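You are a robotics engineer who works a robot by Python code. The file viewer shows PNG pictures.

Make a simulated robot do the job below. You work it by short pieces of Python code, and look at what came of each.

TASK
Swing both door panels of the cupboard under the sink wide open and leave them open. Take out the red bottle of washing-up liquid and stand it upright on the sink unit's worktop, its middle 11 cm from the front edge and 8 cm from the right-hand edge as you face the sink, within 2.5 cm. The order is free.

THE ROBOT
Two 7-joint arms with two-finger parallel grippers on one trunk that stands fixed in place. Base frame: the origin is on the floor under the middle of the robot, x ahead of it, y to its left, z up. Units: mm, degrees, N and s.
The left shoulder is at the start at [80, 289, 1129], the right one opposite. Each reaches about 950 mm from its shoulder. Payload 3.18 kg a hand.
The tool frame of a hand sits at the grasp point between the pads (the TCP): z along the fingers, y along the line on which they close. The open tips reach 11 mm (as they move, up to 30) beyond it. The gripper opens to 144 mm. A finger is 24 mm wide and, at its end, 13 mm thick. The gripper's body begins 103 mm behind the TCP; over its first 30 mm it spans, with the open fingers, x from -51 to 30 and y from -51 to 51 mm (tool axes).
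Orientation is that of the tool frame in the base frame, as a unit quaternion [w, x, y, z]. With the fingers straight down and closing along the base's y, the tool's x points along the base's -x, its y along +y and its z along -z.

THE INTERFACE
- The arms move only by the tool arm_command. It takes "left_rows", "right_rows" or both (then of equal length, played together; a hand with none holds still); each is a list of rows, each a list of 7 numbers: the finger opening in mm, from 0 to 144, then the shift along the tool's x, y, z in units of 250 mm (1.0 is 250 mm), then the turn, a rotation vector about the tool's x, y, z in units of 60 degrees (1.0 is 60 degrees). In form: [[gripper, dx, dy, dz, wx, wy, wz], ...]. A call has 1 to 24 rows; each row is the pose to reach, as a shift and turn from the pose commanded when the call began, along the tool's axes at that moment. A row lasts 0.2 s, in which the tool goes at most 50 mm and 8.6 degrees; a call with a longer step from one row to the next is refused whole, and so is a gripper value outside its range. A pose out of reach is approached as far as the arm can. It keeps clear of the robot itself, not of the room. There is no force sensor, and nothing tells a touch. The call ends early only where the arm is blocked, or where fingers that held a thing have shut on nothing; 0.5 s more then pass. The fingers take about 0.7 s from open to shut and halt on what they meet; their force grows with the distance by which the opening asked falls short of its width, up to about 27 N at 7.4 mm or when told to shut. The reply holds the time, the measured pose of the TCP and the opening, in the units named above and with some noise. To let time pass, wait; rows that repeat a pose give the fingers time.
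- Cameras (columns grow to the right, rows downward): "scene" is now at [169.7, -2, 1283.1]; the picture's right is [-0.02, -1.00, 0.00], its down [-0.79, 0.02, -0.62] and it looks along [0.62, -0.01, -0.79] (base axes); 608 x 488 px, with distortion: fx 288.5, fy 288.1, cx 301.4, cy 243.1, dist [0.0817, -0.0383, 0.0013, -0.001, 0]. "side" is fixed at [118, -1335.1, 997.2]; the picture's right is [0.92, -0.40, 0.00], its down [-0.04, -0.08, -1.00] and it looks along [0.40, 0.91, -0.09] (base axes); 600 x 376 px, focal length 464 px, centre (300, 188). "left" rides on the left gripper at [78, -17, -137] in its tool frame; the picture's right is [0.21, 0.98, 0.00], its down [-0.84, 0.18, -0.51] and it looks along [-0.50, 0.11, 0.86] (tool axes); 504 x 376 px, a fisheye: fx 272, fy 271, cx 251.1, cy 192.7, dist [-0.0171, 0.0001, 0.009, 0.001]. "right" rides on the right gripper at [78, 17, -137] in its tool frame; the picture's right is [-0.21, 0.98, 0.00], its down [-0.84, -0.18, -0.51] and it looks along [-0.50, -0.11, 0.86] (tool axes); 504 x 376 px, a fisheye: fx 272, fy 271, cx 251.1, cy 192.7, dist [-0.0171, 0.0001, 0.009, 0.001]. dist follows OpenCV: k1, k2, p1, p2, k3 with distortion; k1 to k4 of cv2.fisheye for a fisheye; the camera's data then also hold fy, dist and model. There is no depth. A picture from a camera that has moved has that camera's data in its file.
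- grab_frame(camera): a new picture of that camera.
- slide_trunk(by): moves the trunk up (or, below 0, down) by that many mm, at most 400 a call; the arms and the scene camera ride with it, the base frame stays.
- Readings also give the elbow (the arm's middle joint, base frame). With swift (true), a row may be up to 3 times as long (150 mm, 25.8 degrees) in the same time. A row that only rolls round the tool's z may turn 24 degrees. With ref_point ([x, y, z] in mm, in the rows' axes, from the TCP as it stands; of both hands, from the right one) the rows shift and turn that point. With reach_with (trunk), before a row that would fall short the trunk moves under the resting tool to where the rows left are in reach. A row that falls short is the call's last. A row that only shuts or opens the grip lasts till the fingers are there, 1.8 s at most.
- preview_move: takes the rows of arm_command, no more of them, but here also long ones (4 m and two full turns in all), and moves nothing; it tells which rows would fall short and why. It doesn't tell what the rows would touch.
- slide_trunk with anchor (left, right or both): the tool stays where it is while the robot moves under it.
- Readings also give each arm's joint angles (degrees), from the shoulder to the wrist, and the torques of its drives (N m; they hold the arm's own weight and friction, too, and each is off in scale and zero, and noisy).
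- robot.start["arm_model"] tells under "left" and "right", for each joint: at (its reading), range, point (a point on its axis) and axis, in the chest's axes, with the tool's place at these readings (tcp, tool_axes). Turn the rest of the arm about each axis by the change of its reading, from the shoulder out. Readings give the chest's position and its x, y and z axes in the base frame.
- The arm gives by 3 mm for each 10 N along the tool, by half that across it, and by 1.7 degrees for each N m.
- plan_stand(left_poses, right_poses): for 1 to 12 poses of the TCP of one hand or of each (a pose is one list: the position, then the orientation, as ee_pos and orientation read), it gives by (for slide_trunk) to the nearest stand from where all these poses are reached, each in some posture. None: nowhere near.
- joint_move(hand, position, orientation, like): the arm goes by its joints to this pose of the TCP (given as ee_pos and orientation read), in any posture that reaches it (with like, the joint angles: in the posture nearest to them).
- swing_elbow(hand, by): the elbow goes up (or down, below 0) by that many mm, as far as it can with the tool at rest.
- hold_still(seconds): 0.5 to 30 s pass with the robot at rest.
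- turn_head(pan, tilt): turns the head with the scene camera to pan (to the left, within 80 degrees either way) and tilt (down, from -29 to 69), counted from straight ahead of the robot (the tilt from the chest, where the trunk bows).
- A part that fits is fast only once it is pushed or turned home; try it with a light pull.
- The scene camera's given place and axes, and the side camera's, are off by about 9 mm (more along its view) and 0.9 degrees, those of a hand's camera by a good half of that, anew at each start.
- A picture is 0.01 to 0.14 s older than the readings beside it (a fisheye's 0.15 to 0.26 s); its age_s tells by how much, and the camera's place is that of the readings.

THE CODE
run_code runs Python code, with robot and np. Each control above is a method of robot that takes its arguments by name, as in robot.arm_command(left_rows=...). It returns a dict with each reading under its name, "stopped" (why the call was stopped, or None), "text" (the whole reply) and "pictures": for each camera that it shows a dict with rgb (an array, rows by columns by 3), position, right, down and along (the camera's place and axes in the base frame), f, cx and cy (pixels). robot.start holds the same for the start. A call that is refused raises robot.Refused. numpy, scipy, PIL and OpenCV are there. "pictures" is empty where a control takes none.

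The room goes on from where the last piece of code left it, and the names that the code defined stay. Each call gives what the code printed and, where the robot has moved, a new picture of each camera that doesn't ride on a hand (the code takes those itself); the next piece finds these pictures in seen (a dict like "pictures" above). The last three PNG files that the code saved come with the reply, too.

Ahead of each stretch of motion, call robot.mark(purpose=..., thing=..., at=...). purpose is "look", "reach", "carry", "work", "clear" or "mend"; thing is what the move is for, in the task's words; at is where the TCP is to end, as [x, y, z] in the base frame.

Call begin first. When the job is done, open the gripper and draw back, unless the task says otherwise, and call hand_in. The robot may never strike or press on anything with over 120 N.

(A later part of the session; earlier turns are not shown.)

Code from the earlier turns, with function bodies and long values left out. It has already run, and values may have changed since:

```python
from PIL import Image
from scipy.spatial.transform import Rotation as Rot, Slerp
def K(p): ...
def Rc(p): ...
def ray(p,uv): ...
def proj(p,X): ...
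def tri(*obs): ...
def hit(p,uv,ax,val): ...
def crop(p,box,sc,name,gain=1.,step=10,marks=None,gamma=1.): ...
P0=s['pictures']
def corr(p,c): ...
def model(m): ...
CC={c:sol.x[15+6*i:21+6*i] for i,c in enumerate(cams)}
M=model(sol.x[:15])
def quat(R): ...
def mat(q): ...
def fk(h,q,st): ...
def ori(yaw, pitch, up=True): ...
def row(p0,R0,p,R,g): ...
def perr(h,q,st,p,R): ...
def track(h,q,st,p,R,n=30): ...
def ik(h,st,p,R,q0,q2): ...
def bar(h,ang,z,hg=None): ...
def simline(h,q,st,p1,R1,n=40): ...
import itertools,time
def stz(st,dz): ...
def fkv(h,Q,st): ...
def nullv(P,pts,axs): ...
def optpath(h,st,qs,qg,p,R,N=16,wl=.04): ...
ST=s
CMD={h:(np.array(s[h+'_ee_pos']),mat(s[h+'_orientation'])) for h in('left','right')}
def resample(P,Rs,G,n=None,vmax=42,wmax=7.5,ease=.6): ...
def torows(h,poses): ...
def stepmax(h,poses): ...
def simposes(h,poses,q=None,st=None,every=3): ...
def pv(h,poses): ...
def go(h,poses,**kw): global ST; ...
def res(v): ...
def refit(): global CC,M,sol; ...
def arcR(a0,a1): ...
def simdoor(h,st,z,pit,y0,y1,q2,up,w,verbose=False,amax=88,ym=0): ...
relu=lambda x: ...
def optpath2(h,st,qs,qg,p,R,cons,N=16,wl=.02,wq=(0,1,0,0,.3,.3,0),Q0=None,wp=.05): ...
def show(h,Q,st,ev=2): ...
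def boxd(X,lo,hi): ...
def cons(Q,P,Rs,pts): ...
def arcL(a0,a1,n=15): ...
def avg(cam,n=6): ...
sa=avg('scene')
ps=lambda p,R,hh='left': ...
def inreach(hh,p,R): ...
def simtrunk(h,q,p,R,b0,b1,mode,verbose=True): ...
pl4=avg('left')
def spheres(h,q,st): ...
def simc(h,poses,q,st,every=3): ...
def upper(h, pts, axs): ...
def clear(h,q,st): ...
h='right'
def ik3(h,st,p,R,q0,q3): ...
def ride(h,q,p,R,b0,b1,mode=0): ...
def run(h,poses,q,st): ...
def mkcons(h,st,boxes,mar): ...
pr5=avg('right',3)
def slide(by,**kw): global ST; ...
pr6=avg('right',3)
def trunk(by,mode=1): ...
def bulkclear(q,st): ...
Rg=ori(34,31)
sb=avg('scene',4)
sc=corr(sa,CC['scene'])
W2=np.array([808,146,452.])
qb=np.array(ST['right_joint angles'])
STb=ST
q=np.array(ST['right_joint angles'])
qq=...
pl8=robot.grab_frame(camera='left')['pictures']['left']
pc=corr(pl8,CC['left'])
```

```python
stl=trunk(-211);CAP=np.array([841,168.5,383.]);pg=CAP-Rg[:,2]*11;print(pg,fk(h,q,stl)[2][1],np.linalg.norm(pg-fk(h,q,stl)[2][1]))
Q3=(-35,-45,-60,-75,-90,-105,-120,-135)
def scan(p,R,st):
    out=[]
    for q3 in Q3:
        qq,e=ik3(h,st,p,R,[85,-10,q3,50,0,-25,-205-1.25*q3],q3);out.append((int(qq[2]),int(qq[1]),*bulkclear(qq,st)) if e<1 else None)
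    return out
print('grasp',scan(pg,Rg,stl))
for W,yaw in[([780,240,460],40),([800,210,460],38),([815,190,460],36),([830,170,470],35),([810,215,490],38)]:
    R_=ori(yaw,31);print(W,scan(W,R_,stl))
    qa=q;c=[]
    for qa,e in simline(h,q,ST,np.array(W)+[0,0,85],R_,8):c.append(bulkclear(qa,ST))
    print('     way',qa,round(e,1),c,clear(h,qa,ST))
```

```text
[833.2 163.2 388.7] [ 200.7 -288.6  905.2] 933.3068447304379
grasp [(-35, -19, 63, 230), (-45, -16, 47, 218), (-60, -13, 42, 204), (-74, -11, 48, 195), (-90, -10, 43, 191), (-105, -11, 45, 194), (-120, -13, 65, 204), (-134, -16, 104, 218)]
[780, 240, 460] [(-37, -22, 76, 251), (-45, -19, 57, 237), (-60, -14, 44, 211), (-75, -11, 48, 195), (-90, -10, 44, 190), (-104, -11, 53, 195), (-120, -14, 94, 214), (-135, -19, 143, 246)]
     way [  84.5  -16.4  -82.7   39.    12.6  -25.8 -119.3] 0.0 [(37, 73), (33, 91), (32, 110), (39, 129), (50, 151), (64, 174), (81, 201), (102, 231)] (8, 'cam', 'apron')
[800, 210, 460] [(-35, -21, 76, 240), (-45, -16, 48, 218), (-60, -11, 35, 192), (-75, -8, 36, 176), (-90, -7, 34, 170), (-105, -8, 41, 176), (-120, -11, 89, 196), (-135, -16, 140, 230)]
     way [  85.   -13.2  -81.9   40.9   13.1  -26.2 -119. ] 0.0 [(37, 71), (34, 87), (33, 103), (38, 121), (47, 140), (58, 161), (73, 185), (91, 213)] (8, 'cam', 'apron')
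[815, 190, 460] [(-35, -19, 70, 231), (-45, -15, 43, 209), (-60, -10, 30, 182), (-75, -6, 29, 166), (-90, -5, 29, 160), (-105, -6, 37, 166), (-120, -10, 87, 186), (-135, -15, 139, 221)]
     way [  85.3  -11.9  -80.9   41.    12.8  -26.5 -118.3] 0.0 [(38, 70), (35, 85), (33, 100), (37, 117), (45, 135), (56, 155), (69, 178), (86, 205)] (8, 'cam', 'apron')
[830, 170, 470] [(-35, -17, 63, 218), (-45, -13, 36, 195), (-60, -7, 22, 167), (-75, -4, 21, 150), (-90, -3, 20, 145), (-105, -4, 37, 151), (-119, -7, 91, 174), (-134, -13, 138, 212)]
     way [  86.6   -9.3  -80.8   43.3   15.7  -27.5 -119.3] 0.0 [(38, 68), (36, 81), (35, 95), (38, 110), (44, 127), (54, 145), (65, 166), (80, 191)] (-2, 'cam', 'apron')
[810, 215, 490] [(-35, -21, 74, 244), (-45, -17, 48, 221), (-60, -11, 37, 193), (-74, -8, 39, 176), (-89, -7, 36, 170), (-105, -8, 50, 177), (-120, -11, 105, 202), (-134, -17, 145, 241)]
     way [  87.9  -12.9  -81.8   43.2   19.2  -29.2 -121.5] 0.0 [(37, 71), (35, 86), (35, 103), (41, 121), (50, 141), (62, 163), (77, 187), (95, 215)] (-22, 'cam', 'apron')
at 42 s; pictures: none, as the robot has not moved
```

```python
W=np.array([830,166,425.]);print(scan(W,Rg,stl))
p,R=CMD[h];poses=resample([p,W+[0,0,85]],[R,Rg],[66,84],vmax=24)
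qa=q
for a in poses:
    qa,e=simline(h,qa,ST,a[0],a[1],3)[-1];print(qa,round(e,1),a[0],bulkclear(qa,ST),clear(h,qa,ST))
t=pv(h,poses);print(t)
if 'every row' in t:
    robot.mark(purpose='reach',thing='red bottle of washing-up liquid',at=pg.tolist())
    r=go(h,poses)
    pr7=avg('right',3);pc=corr(pr7,CC['right'])
    crop(pr7,(0,0,504,376),2,'a.png',1.5,step=20,marks=proj(pc,[[841,168.5,394],[841,169,175]]))
```

```text
[(-35, -18, 64, 222), (-45, -14, 40, 204), (-60, -10, 30, 183), (-75, -7, 31, 169), (-90, -6, 30, 164), (-105, -7, 32, 169), (-120, -10, 70, 183), (-135, -14, 122, 208)]
[  72.1    9.2  -77.    77.3    6.5  -44.3 -110.5] 0.0 [724.4  94.1 511.8] (39, 63) (-12, 'elbow', 'rdoor')
[  73.5    6.9  -77.2   73.     6.6  -42.1 -111. ] 0.0 [738.7 103.8 511.5] (36, 78) (3, 'elbow', 'rdoor')
[  75.3    3.9  -77.5   67.2    6.5  -39.1 -111.7] 0.0 [756.2 115.7 511.2] (32, 97) (22, 'elbow', 'rdoor')
[  77.1    0.6  -77.9   60.8    6.3  -35.6 -112.4] 0.0 [773.7 127.7 510.9] (36, 119) (24, 'upper', 'rdoor')
[  79.    -3.1  -78.4   53.5    6.   -31.6 -113.2] 0.0 [791.2 139.6 510.7] (47, 143) (31, 'upper', 'rdoor')
[  81.    -7.5  -79.    44.6    5.6  -26.6 -114.1] 0.0 [808.7 151.5 510.4] (64, 172) (42, 'cam', 'apron')
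[  82.9  -12.1  -79.7   35.1    5.   -21.2 -115.1] 0.0 [823.  161.2 510.1] (84, 203) (43, 'cam', 'apron')
[  84.   -15.2  -80.3   28.7    4.7  -17.5 -115.7] 0.0 [830. 166. 510.] (98, 224) (43, 'cam', 'apron')
every row is in reach
stopped None
clock: 44.6
left_ee_pos: [207.0, 392.4, 505.8]
left_orientation: [0.067, 0.84, -0.101, 0.528]
left_gripper_width: 27.9
left_joint angles: [-41.3, -0.6, 27.1, 111.5, -59.6, 51.9, -140.8]
left_joint torques: [-14.17, 1.51, 5.5, 3.99, 0.8, 1.01, 0.01]
left_elbow: [-181.9, 298.7, 865.4]
right_ee_pos: [829.5, 164.2, 509.1]
right_orientation: [-0.142, 0.834, 0.254, 0.468]
right_gripper_width: 83.0
right_joint angles: [84.2, -14.8, -81.2, 29.7, 6.3, -18.3, -116.0]
right_joint torques: [32.71, -11.39, 5.32, 6.67, -0.12, 0.57, 0.25]
right_elbow: [431.7, -166.7, 785.5]
right joints allow a turn about the tool's z of: [0.0, -60.0]
trunk travel left (down, up): [-85.0, 284.0]
chest position: [141.7, 0.4, 1005.6]
chest axes: [[0.8441, 0.0, -0.5362], [0.0, 1.0, 0.0], [0.5362, 0.0, 0.8441]]
head pan, tilt: [-1.3, 51.9]
err [-0.5 -1.8 -0.9] [-0.3  0.3 -0.2]
at 45 s; pictures: scene, side, a.png
```

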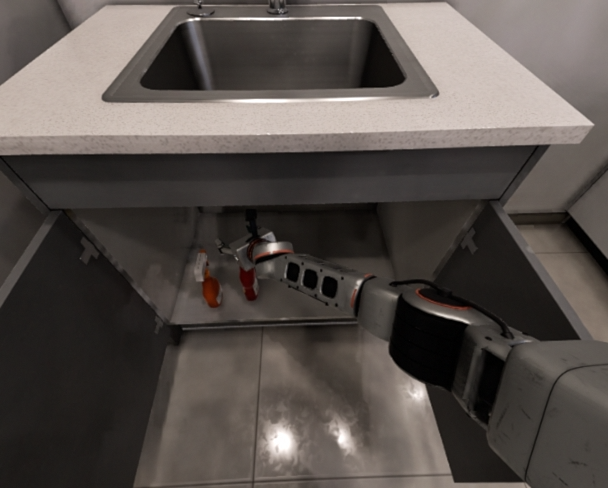

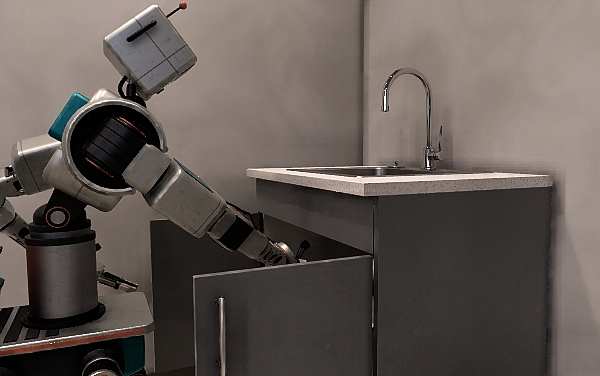

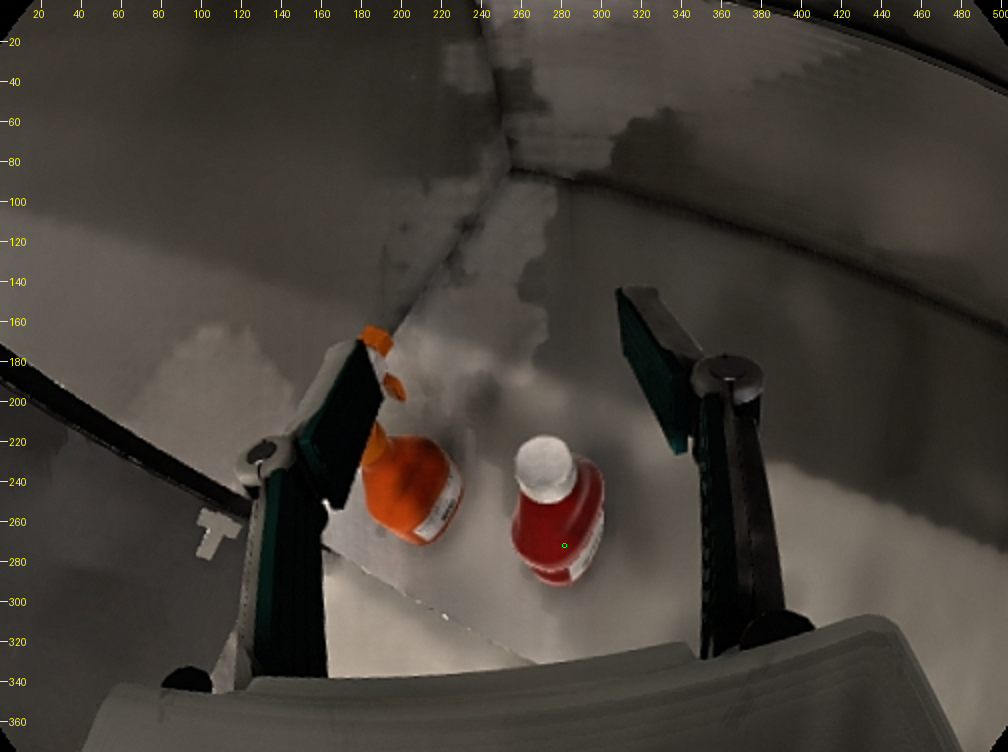

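```python
robot.mark(purpose='reach',thing='red bottle of washing-up liquid',at=pg.tolist())
qb=np.array(ST['right_joint angles']);STb=ST
r=slide(-85)
q=np.array(ST['right_joint angles']);print('min-norm would give',track(h,qb,ST,*CMD[h]),bulkclear(q,ST),fk(h,q,ST)[2][1])
pr8=avg('right',3);pc=corr(pr8,CC['right'])
crop(pr8,(0,0,504,376),2,'a.png',1.2,step=20,marks=proj(pc,[[841,168.5,394],[841,169,175]]))
pl9=avg('left',4);pc=corr(pl9,CC['left']);crop(pl9,(200,0,400,100),5,'b.png',1.5,marks=proj(pc,[[841,168.5,394],ST['right_ee_pos']]))
```

```text
stopped None
clock: 46.2
left_ee_pos: [207.9, 392.0, 421.4]
left_orientation: [0.068, 0.841, -0.102, 0.527]
left_gripper_width: 27.9
left_joint angles: [-27.6, -0.3, 26.5, 108.3, -54.3, 57.0, -149.7]
left_joint torques: [-15.49, 0.96, 5.27, 2.84, 0.85, 0.96, -0.08]
left_elbow: [-145.9, 300.3, 801.7]
right_ee_pos: [831.4, 166.3, 427.5]
right_orientation: [-0.142, 0.832, 0.257, 0.47]
right_gripper_width: 83.0
right_joint angles: [98.3, -6.5, -81.4, 50.8, 4.4, -32.7, -108.5]
right_joint torques: [29.94, -10.44, 7.82, 7.49, -0.47, 0.45, 0.39]
right_elbow: [474.4, -218.6, 669.5]
trunk travel left (down, up): [0.0, 369.0]
chest position: [192.4, -0.9, 922.4]
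chest axes: [[0.6387, -0.0001, -0.7695], [0.0, 1.0, -0.0001], [0.7695, 0.0001, 0.6387]]
head pan, tilt: [-1.3, 51.9]
min-norm would give (array([  95.4,   -7.3,  -75.4,   50.4,    3.6,  -32.1, -115.1]), np.float64(0.0002950789760700902)) (33, 162) [ 205.2 -289.5  907. ]
at 46 s; pictures: scene, side, a.png, b.png
```

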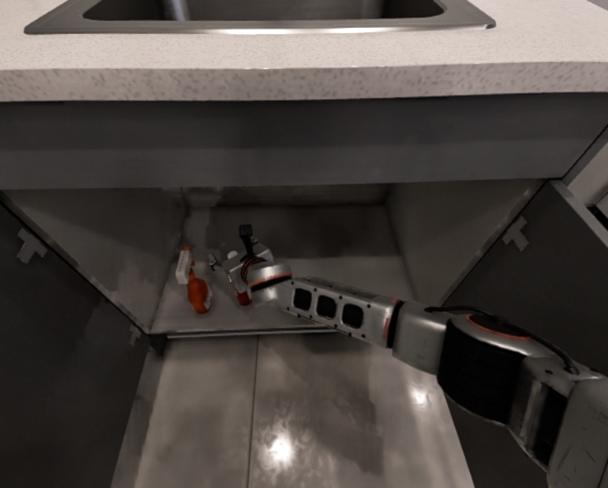

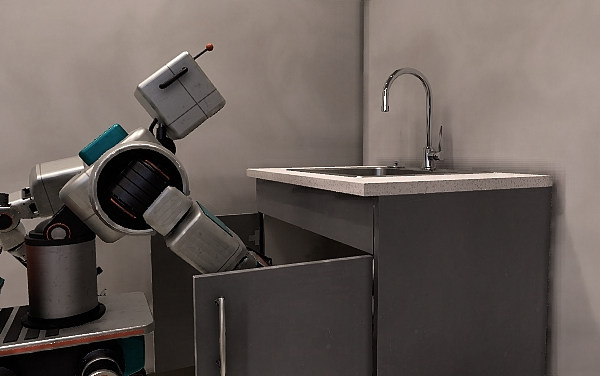

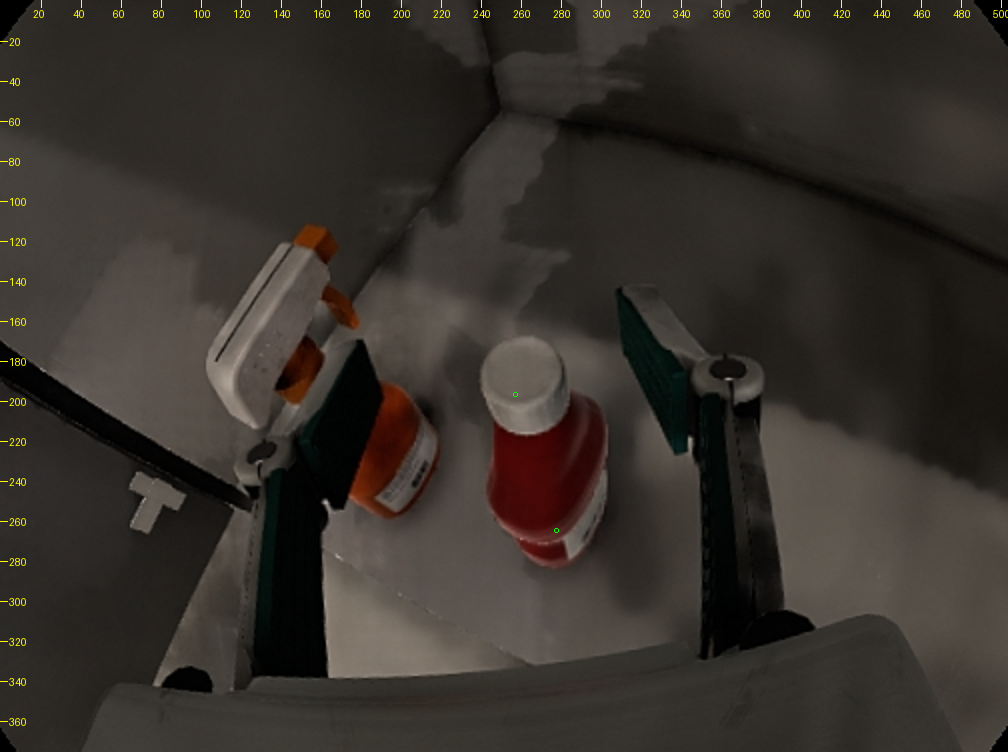

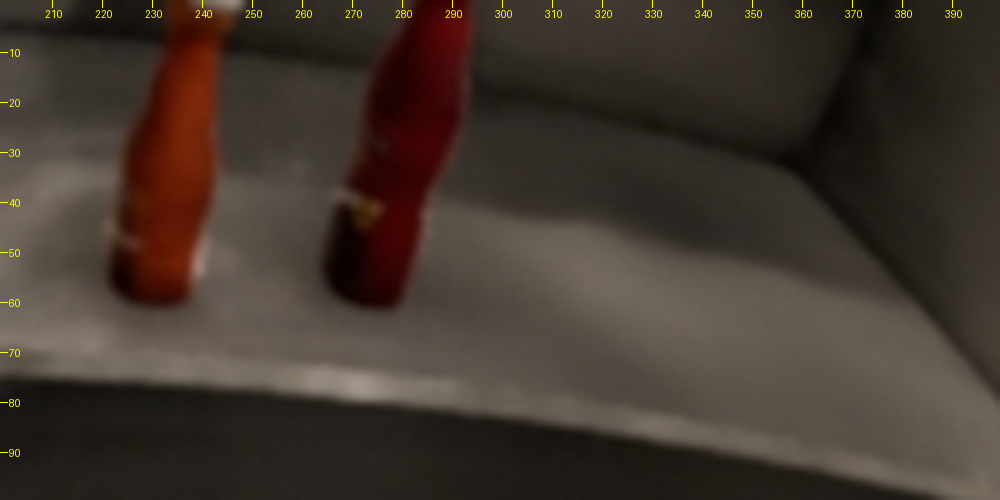

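```python
time.sleep(.5)
pr9=avg('right',3);pc=corr(pr9,CC['right']);print(pr9['position'],pr8['position'],np.round(pr9['along'],3).tolist(),np.round(pr8['along'],3).tolist())
c7=corr(pr7,CC['right']);corner=hit(c7,(255,83),2,175);print(corner,proj(pc,corner),proj(corr(pr6,CC['right']),corner))
crop(pr9,(220,150,320,290),7,'a.png',1.6,step=5,marks=proj(pc,[[841,168.5,394],[841,169,175]]))
crop(pr7,(240,200,320,300),9,'b.png',1.6,step=5,marks=proj(c7,[[841,168.5,394],[841,169,175]]))
crop(pr9,(0,0,504,376),2,'c.png',2,step=20,marks=proj(pc,[corner,[878,299,394]]))
```

```text
[775.3 109.3 564.6] [775.3 109.3 564.6] [0.342, 0.353, -0.871] [0.342, 0.353, -0.871]
[1258.9  435.1  175. ] [249.9  60.7] [247.4  45.4]
at 46 s; pictures: a.png, b.png, c.png
```

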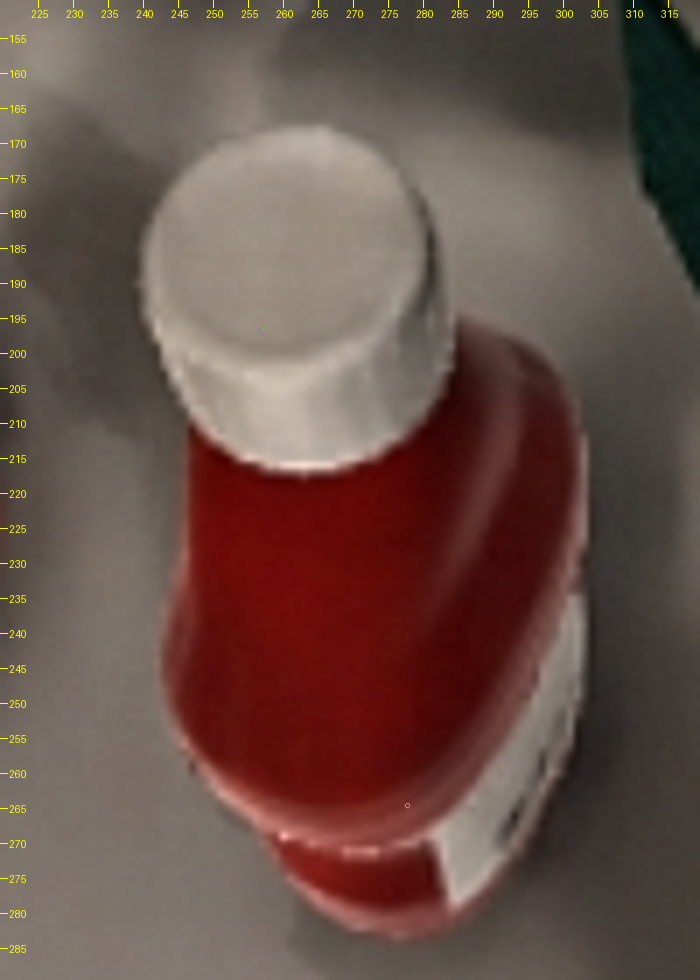

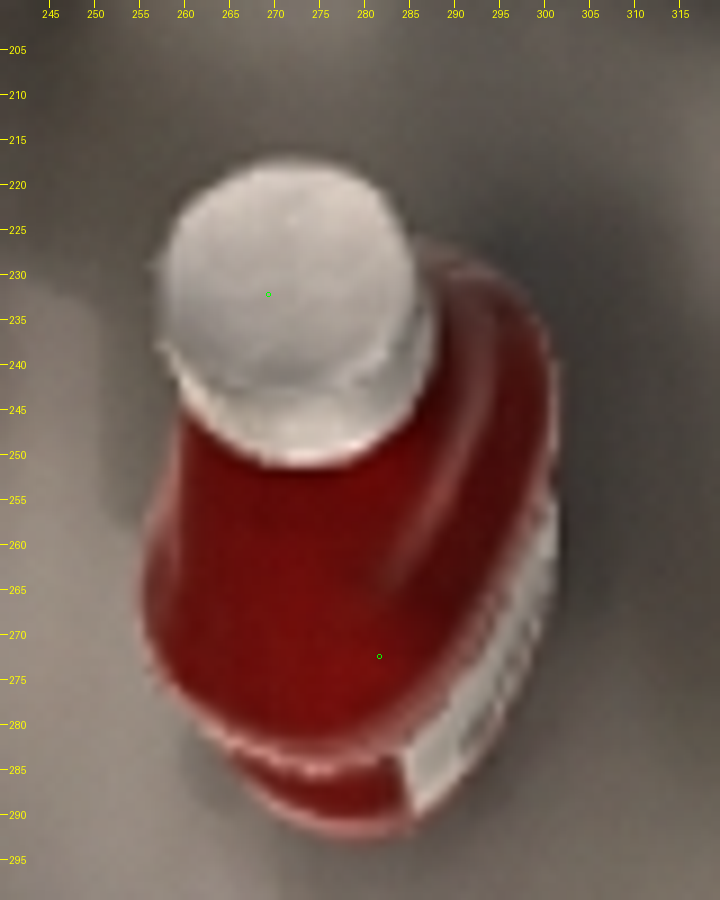

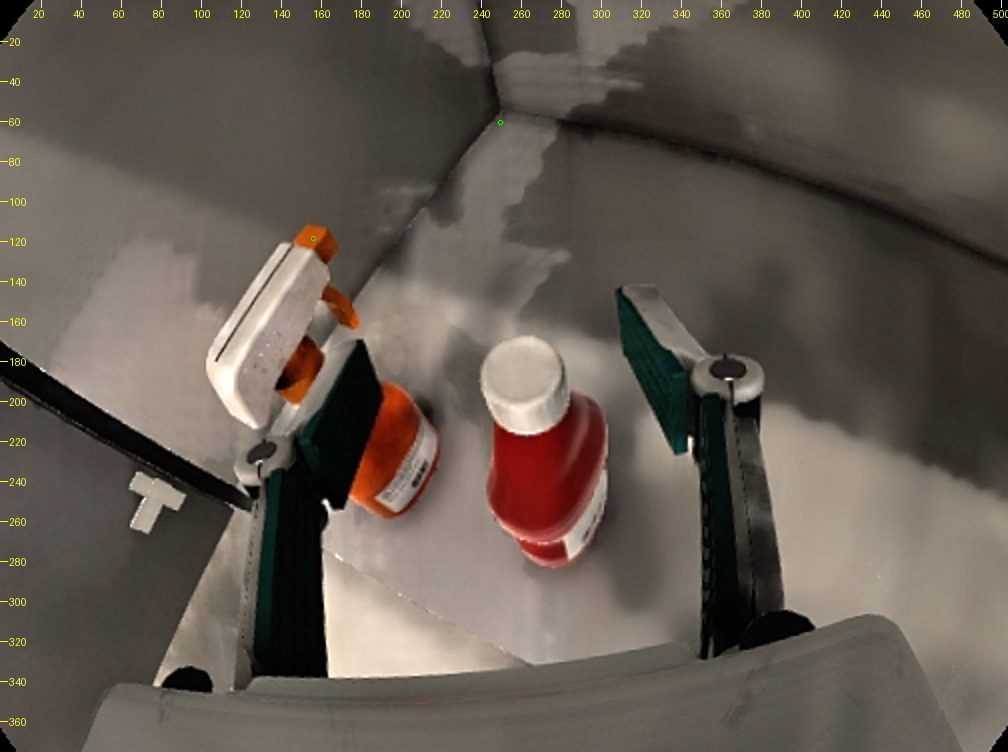

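```python
X,e=tri((sc,(251.8,252.3)),(corr(pl4,CC['left']),(273.2,64.3)),(corr(pr5,CC['right']),(264.8,194.2)),(c7,(271.2,230)),(corr(pl8,CC['left']),(284,17)));print(X,e)
CAP=np.array([X[0],X[1],X[2]-10.5]);pg=CAP-Rg[:,2]*9
p,R=CMD[h];poses=resample([p,pg],[R,Rg],[83,62],vmax=15);print(pg,stepmax(h,poses))
qa=q
for a in poses:
    qa,e=simline(h,qa,ST,a[0],a[1],3)[-1];print(qa,round(e,1),a[0],bulkclear(qa,ST))
t=pv(h,poses);print(t)
if 'every row' in t:
    robot.mark(purpose='reach',thing='red bottle of washing-up liquid',at=pg.tolist())
    r=go(h,poses)
    pr10=avg('right',3);pc=corr(pr10,CC['right'])
    crop(pr10,(140,80,380,300),4,'a.png',1.8,step=10,marks=proj(pc,[X,r['right_ee_pos']]))
```

```text
[842.9 168.6 394.1] [array([ 0.1, -0.6]), array([-0.4,  0. ]), array([0.1, 0.3]), array([-1.2,  0.5]), array([0.4, 0.3])]
[836.5 164.3 388.2] (5, np.float64(11.5), np.float64(0.11))
[  98.    -7.2  -81.4   49.1    3.1  -31.4 -108.2] 0.0 [832.  166.1 422.9] (36, 167)
[  97.5   -8.2  -81.2   46.2    0.9  -29.2 -107.5] 0.0 [833.2 165.6 413.6] (40, 173)
[  96.9   -9.7  -80.9   42.3   -2.3  -26.2 -106.5] 0.0 [834.7 165.  402.2] (44, 182)
[  96.4  -11.1  -80.4   38.6   -5.5  -23.6 -105.5] 0.0 [835.9 164.6 392.8] (48, 191)
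[  96.2  -11.9  -80.1   36.7   -7.3  -22.2 -104.8] 0.0 [836.5 164.3 388.2] (51, 195)
every row is in reach
stopped None
clock: 47.6
left_ee_pos: [208.6, 391.4, 420.8]
left_orientation: [0.069, 0.842, -0.102, 0.526]
left_gripper_width: 27.9
left_joint angles: [-27.6, -0.3, 26.5, 108.2, -54.3, 56.9, -149.7]
left_joint torques: [-15.68, 0.62, 5.61, 2.81, 0.76, 1.11, -0.05]
left_elbow: [-145.9, 300.3, 801.7]
right_ee_pos: [832.3, 164.3, 385.5]
right_orientation: [-0.146, 0.831, 0.256, 0.472]
right_gripper_width: 61.6
right_joint angles: [95.8, -11.4, -80.0, 37.5, -8.0, -22.2, -104.4]
right_joint torques: [29.27, -11.93, 6.25, 7.69, -0.3, 0.39, 0.4]
right_elbow: [459.2, -187.2, 663.2]
right joints allow a turn about the tool's z of: [60.0, -40.0]
trunk travel left (down, up): [0.0, 369.0]
chest position: [192.6, -1.0, 922.3]
chest axes: [[0.6385, 0.0, -0.7697], [0.0, 1.0, 0.0], [0.7697, 0.0, 0.6385]]
head pan, tilt: [-1.3, 51.9]
err [-4.2 -0.  -2.7] [ 0.2 -0.1  0.3]
at 48 s; pictures: scene, side, a.png
```

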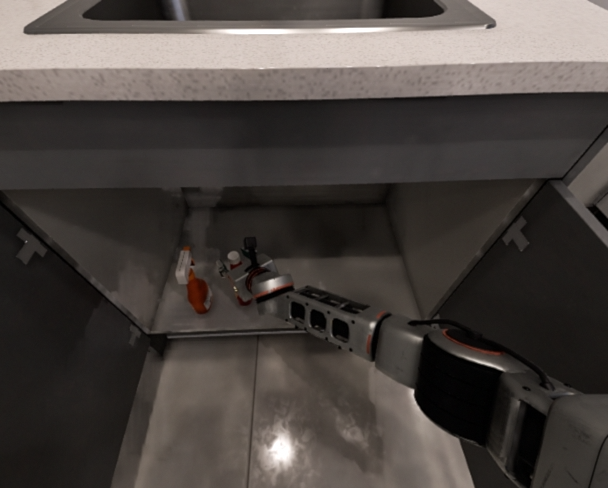

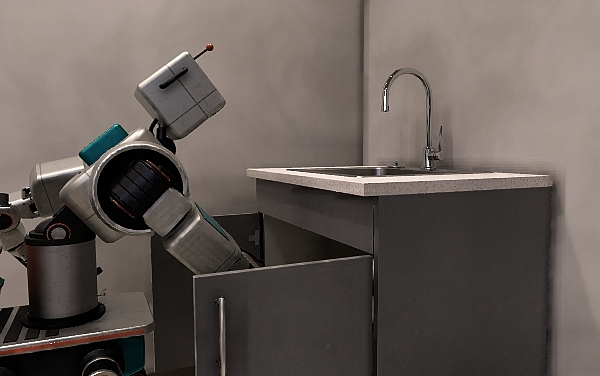

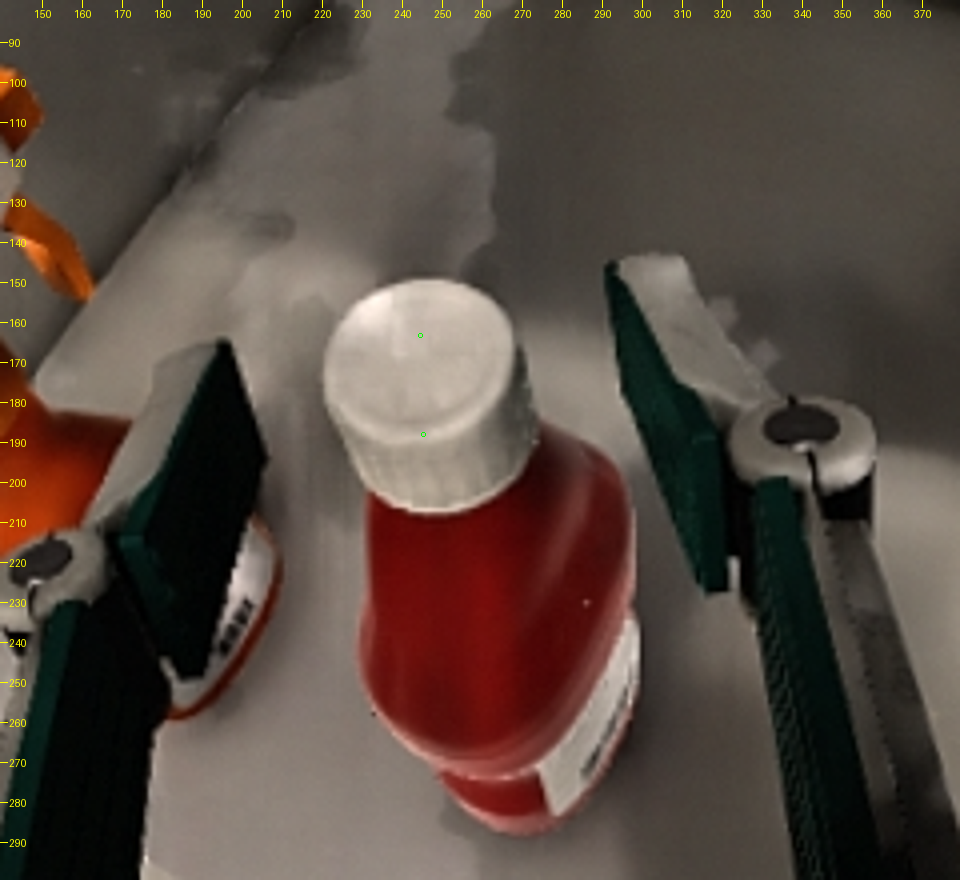

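```python
CMD[h]=(np.array(ST['right_ee_pos']),CMD[h][1]);p,R=CMD[h]
r=go(h,[(p,R,42),(p,R,30),(p,R,0)])
GR=r;pr11=avg('right',3);pl11=avg('left',4)
crop(pr11,(140,80,380,300),4,'a.png',1.8,step=10)
if 22<r['right_gripper_width']<36:
    W=np.array([826,163,424.]);poses=resample([p,W],[R,R],[0,0],vmax=16)
    qa=np.array(ST['right_joint angles']);print([bulkclear(x,ST) for x,_ in simline(h,qa,ST,W,R,4)])
    robot.mark(purpose='carry',thing='red bottle of washing-up liquid',at=[781,-343,1120])
    r=go(h,poses)
    pr12=avg('right',3);crop(pr12,(140,80,380,300),4,'b.png',1.8,step=10)
    pl12=avg('left',4);a=np.vstack([pl11['rgb'][0:90,200:340],pl12['rgb'][0:90,200:340]]);Image.fromarray(np.clip(a*1.6,0,255).astype(np.uint8)).resize((700,900),Image.BICUBIC).save('c.png')
```

```text
stopped None
clock: 49.4
left_ee_pos: [208.4, 391.4, 420.7]
left_orientation: [0.069, 0.842, -0.102, 0.526]
left_gripper_width: 27.9
left_joint angles: [-27.6, -0.3, 26.5, 108.2, -54.3, 56.9, -149.7]
left_joint torques: [-15.6, 0.86, 5.48, 3.11, 0.76, 1.05, 0.02]
left_elbow: [-144.3, 298.7, 802.1]
right_ee_pos: [833.4, 162.1, 386.5]
right_orientation: [-0.146, 0.831, 0.256, 0.471]
right_gripper_width: 30.0
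right_joint angles: [96.0, -11.2, -80.2, 37.8, -7.2, -22.5, -104.7]
right_joint torques: [29.3, -12.93, 5.51, 8.18, 0.0, 0.77, 0.4]
right_elbow: [459.6, -188.1, 663.1]
right joints allow a turn about the tool's z of: [60.0, -40.0]
trunk travel left (down, up): [0.0, 369.0]
chest position: [192.6, -1.0, 922.3]
chest axes: [[0.6384, 0.0, -0.7697], [0.0, 1.0, 0.0], [0.7697, 0.0, 0.6384]]
head pan, tilt: [-1.3, 51.9]
err [ 1.1 -2.2  1. ] [ 0.1 -0.   0.3]
[(44, 181), (39, 172), (33, 165), (29, 158)]
stopped None
clock: 50.7
left_ee_pos: [208.7, 391.4, 420.7]
left_orientation: [0.069, 0.842, -0.102, 0.526]
left_gripper_width: 27.9
left_joint angles: [-27.6, -0.3, 26.5, 108.2, -54.3, 57.0, -149.7]
left_joint torques: [-16.32, 0.62, 5.46, 3.03, 0.78, 0.98, 0.0]
left_elbow: [-144.6, 301.2, 804.1]
right_ee_pos: [828.1, 163.1, 422.2]
right_orientation: [-0.144, 0.833, 0.254, 0.471]
right_gripper_width: 30.0
right_joint angles: [97.8, -5.8, -81.4, 51.5, 3.4, -32.5, -107.6]
right_joint torques: [34.49, -11.47, 9.28, 10.67, -0.85, 0.79, 0.37]
right_elbow: [472.1, -222.1, 668.0]
right joints allow a turn about the tool's z of: [100.0, -60.0]
trunk travel left (down, up): [0.0, 369.0]
chest position: [192.1, 0.3, 921.9]
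chest axes: [[0.6381, 0.0, -0.77], [0.0, 1.0, 0.0], [0.77, 0.0, 0.6381]]
head pan, tilt: [-1.3, 51.9]
err [ 2.1  0.1 -1.8] [ 0.   0.  -0.1]
at 51 s; pictures: scene, side, a.png, b.png, c.png
```

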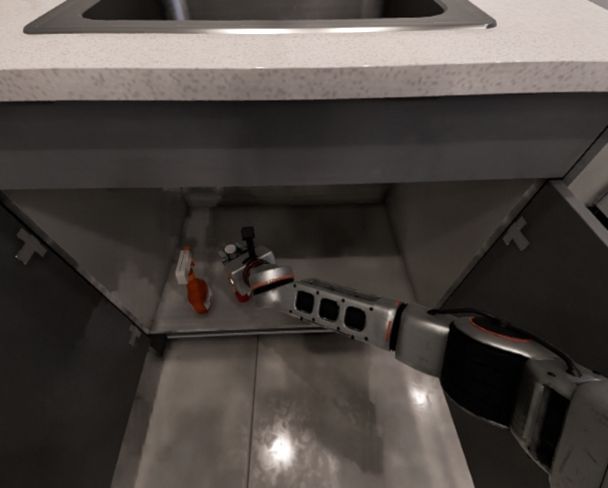

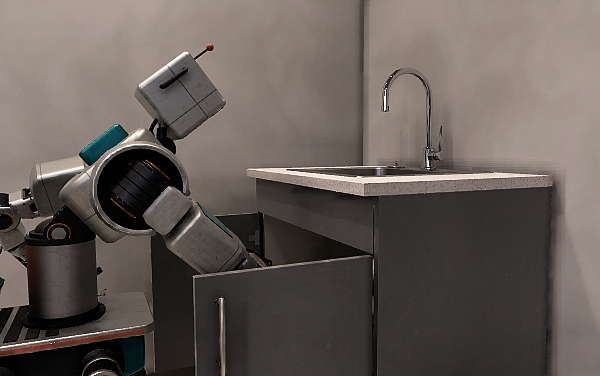

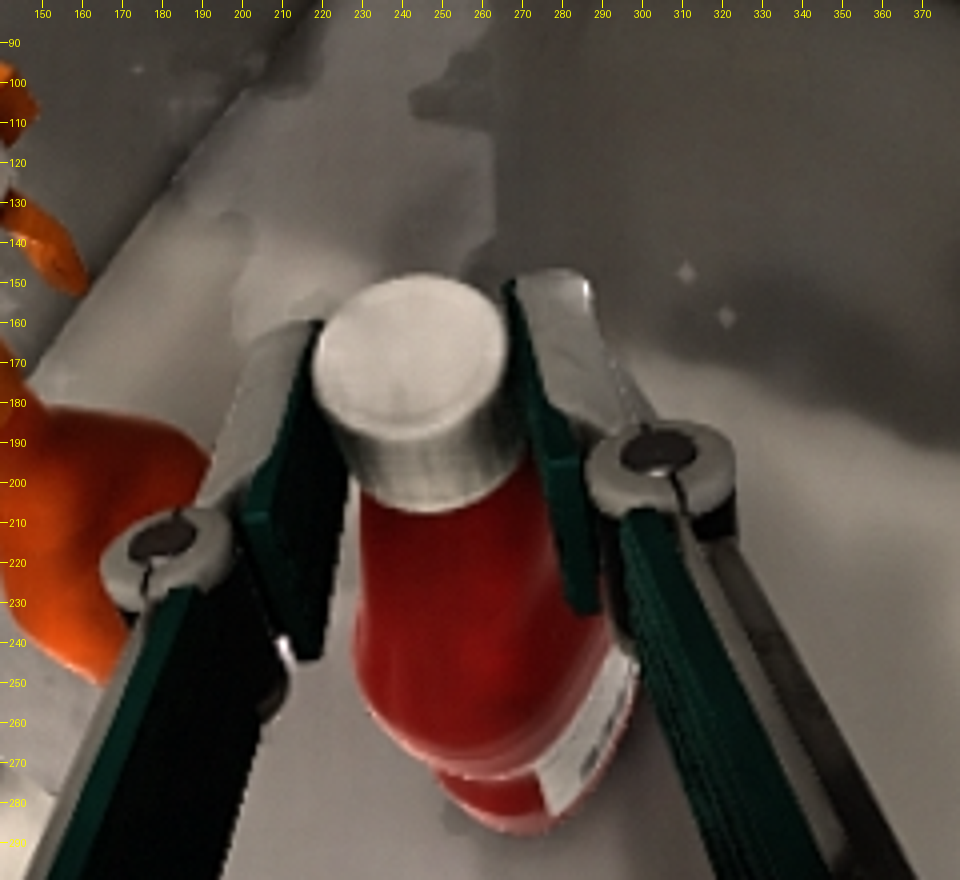

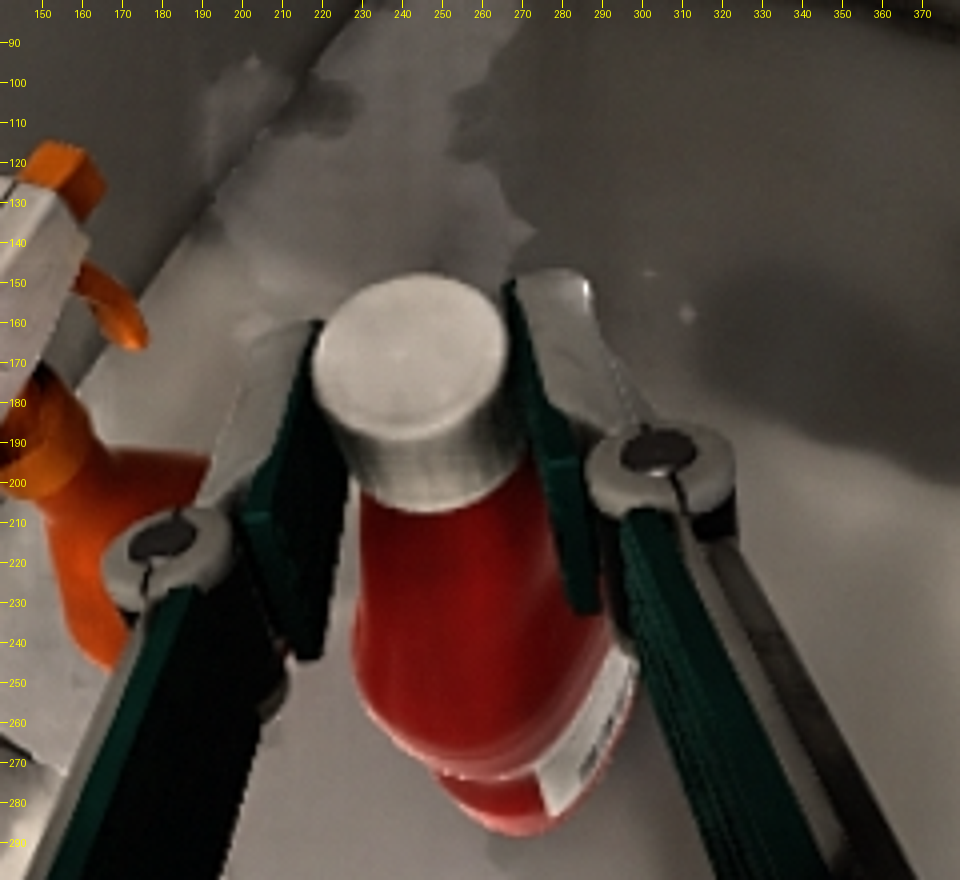

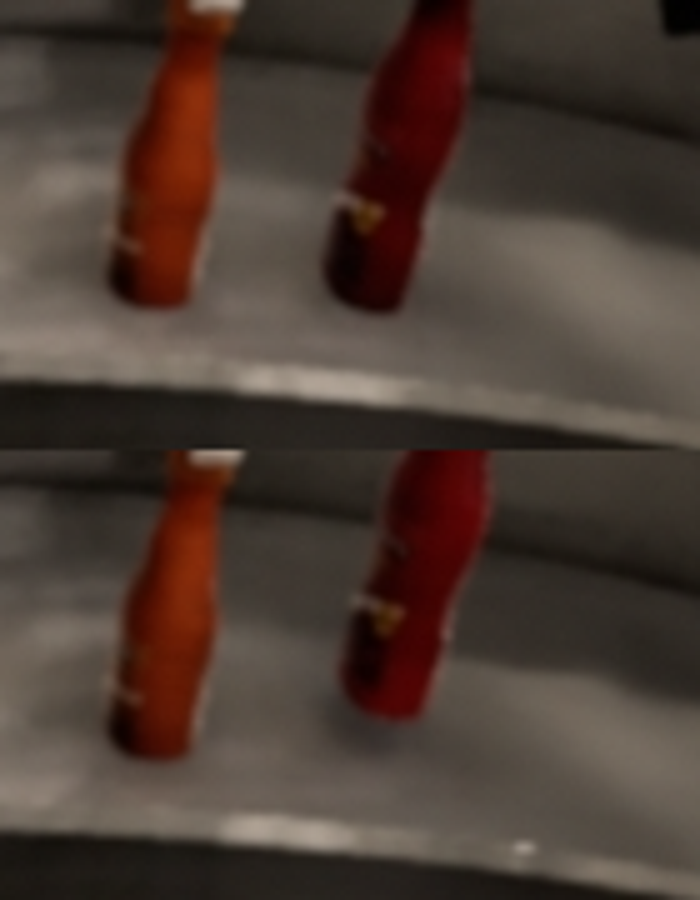

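```python
robot.mark(purpose='carry',thing='red bottle of washing-up liquid',at=[781,-343,1120])
r=slide(85)
q=np.array(ST['right_joint angles']);p,R=CMD[h];RG=mat(GR['right_orientation']);print(np.degrees(Rot.from_matrix(R@RG.T).as_rotvec()))
def yawed(y): return Rot.from_euler('z',y-34,degrees=True).as_matrix()@RG
for W in([722,135,515],[722,160,520],[715,180,525]):
    o=simline(h,q,ST,W,RG,6);print(W,o[-1][0],[bulkclear(x,ST) for x,_ in o])
    for b_ in(-126,-90,-50,0):print('    ',b_,[x[2:] for x in scan(np.array(W)+[0,0,126+b_],RG,trunk(b_))[2:6]],clear(h,track(h,o[-1][0],trunk(b_),np.array(W)+[0,0,126+b_],RG)[0],trunk(b_)))
```

```text
stopped None
clock: 52.4
left_ee_pos: [207.6, 391.7, 504.6]
left_orientation: [0.068, 0.841, -0.101, 0.527]
left_gripper_width: 27.9
left_joint angles: [-41.7, 0.4, 26.1, 111.4, -57.9, 50.8, -141.6]
left_joint torques: [-14.58, 1.41, 5.8, 4.15, 0.71, 0.86, 0.04]
left_elbow: [-184.4, 305.9, 868.6]
right_ee_pos: [827.8, 162.7, 508.7]
right_orientation: [-0.144, 0.834, 0.254, 0.469]
right_gripper_width: 30.0
right_joint angles: [86.4, -13.4, -90.4, 31.8, 5.1, -19.1, -104.1]
right_joint torques: [36.22, -10.96, 6.91, 6.85, -0.46, 0.45, 0.33]
right_elbow: [442.7, -174.6, 789.4]
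trunk travel left (down, up): [-85.0, 284.0]
chest position: [142.6, -0.0, 1004.0]
chest axes: [[0.8447, 0.0, -0.5353], [0.0, 1.0, -0.0001], [0.5353, 0.0001, 0.8447]]
head pan, tilt: [-1.3, 51.9]
[-0.2  0.3 -0.4]
[722, 135, 515] [ 77.7   4.5 -86.3  72.7   2.8 -45.3 -97.8] [(73, 182), (61, 158), (53, 139), (48, 122), (46, 107), (44, 94)]
     -126 [(34, 123), (34, 101), (55, 95), (95, 117)] (19, 'elbow', 'rdoor')
     -90 [(76, 130), (73, 113), (95, 120), (135, 149)] (36, 'cam', 'apron')
     -50 [(124, 150), (120, 146), (140, 162), (180, 192)] (28, 'cam', 'apron')
     0 [(187, 205), (182, 209), (199, 225), (235, 251)] (28, 'cam', 'apron')
[722, 160, 520] [ 78.1   0.8 -86.3  69.4   3.4 -45.8 -97.9] [(75, 187), (64, 167), (56, 151), (50, 138), (45, 127), (42, 118)]
     -126 [(34, 146), (35, 125), (52, 119), (98, 139)] (34, 'upper', 'rdoor')
     -90 [(76, 153), (74, 137), (93, 142), (137, 169)] (34, 'cam', 'apron')
     -50 [(126, 175), (121, 170), (139, 182), (182, 210)] (28, 'cam', 'apron')
     0 [(191, 230), (185, 233), (200, 246), (237, 269)] (28, 'body', 'apron')
[715, 180, 525] [ 78.   -1.8 -86.3  68.2   3.6 -47.4 -97.7] [(76, 190), (66, 172), (59, 159), (52, 149), (47, 141), (42, 134)]
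     -126 [(38, 162), (41, 141), (52, 135), (98, 154)] (31, 'upper', 'rdoor')
     -90 [(78, 169), (77, 153), (93, 158), (138, 182)] (38, 'cam', 'apron')
     -50 [(128, 190), (124, 185), (139, 196), (182, 222)] (35, 'cam', 'apron')
     0 [(194, 245), (188, 246), (201, 259), (237, 280)] (34, 'body', 'apron')
at 53 s; pictures: scene, side
```

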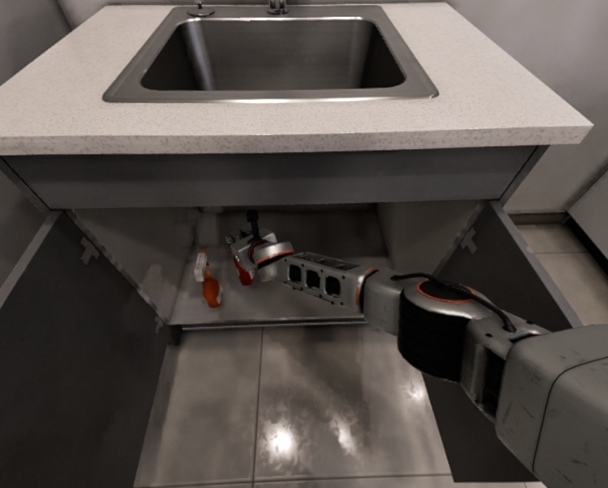

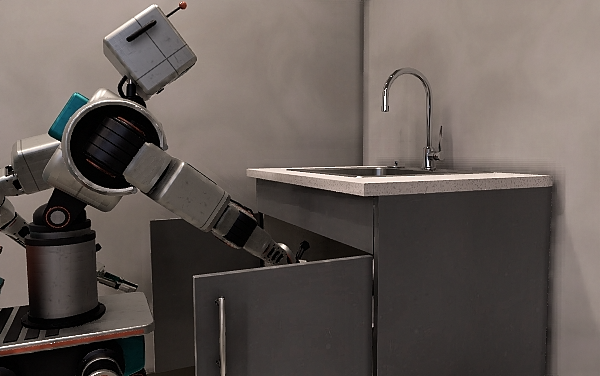

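```python
simtrunk('left',np.array(ST['left_joint angles']),*CMD['left'],-126,0,1)
W=np.array([715,162,518.]);poses=resample([p,W],[R,RG],[0,0],vmax=26)
t=pv(h,poses);print(t)
r=go(h,poses)
if not r['stopped'] and 27<r['right_gripper_width']<33:
    r=slide(126)
pr13=avg('right',2);crop(pr13,(0,0,504,376),2,'a.png',1.3,step=20)
pl13=avg('left',2);crop(pl13,(0,0,504,376),2,'b.png',1.3,step=20)
```

```text
trunk 1 [ -58.5    4.8   23.3  114.9  -64.2   39.  -126.2] 0.0 elbow end [-240.5  331.2  958.9] max|y| 331.0
every row is in reach
stopped None
clock: 54.4
left_ee_pos: [208.1, 391.8, 504.9]
left_orientation: [0.068, 0.841, -0.102, 0.527]
left_gripper_width: 27.9
left_joint angles: [-41.7, 0.4, 26.2, 111.4, -57.9, 50.8, -141.6]
left_joint torques: [-14.79, 0.59, 5.34, 3.95, 0.75, 0.94, 0.01]
left_elbow: [-184.4, 305.9, 868.6]
right_ee_pos: [716.1, 161.7, 518.0]
right_orientation: [-0.149, 0.831, 0.255, 0.472]
right_gripper_width: 30.0
right_joint angles: [77.1, 0.9, -86.0, 70.0, 2.2, -46.0, -97.4]
right_joint torques: [31.19, -10.94, 10.64, 10.77, -1.28, 0.46, 0.31]
right_elbow: [416.4, -261.0, 736.8]
right joints allow a turn about the tool's z of: [60.0, -130.0]
trunk travel left (down, up): [-85.0, 284.0]
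chest position: [142.8, -0.1, 1004.1]
chest axes: [[0.8447, -0.0001, -0.5352], [0.0, 1.0, -0.0001], [0.5352, 0.0, 0.8447]]
head pan, tilt: [-1.3, 51.9]
err [ 1.1 -0.3  0. ] [0.4 0.  0. ]
stopped None
clock: 56.6
left_ee_pos: [205.7, 391.6, 631.1]
left_orientation: [0.067, 0.84, -0.1, 0.528]
left_gripper_width: 27.9
left_joint angles: [-57.8, 3.1, 24.5, 114.8, -67.1, 40.9, -125.2]
left_joint torques: [-12.37, 2.32, 5.34, 5.73, 0.76, 0.7, 0.04]
left_elbow: [-240.1, 322.5, 953.8]
right_ee_pos: [715.0, 161.7, 642.2]
right_orientation: [-0.148, 0.83, 0.255, 0.473]
right_gripper_width: 30.0
right_joint angles: [60.7, -7.1, -91.8, 46.5, 1.9, -28.4, -96.0]
right_joint torques: [35.7, -9.88, 9.56, 7.55, -0.75, 0.18, 0.27]
right_elbow: [361.3, -216.2, 912.7]
trunk travel left (down, up): [-211.0, 158.0]
chest position: [59.3, 0.6, 1132.9]
chest axes: [[0.9901, 0.0, -0.1404], [0.0, 1.0, -0.0001], [0.1404, 0.0001, 0.9901]]
head pan, tilt: [-1.3, 51.9]
at 57 s; pictures: scene, side, a.png, b.png
```

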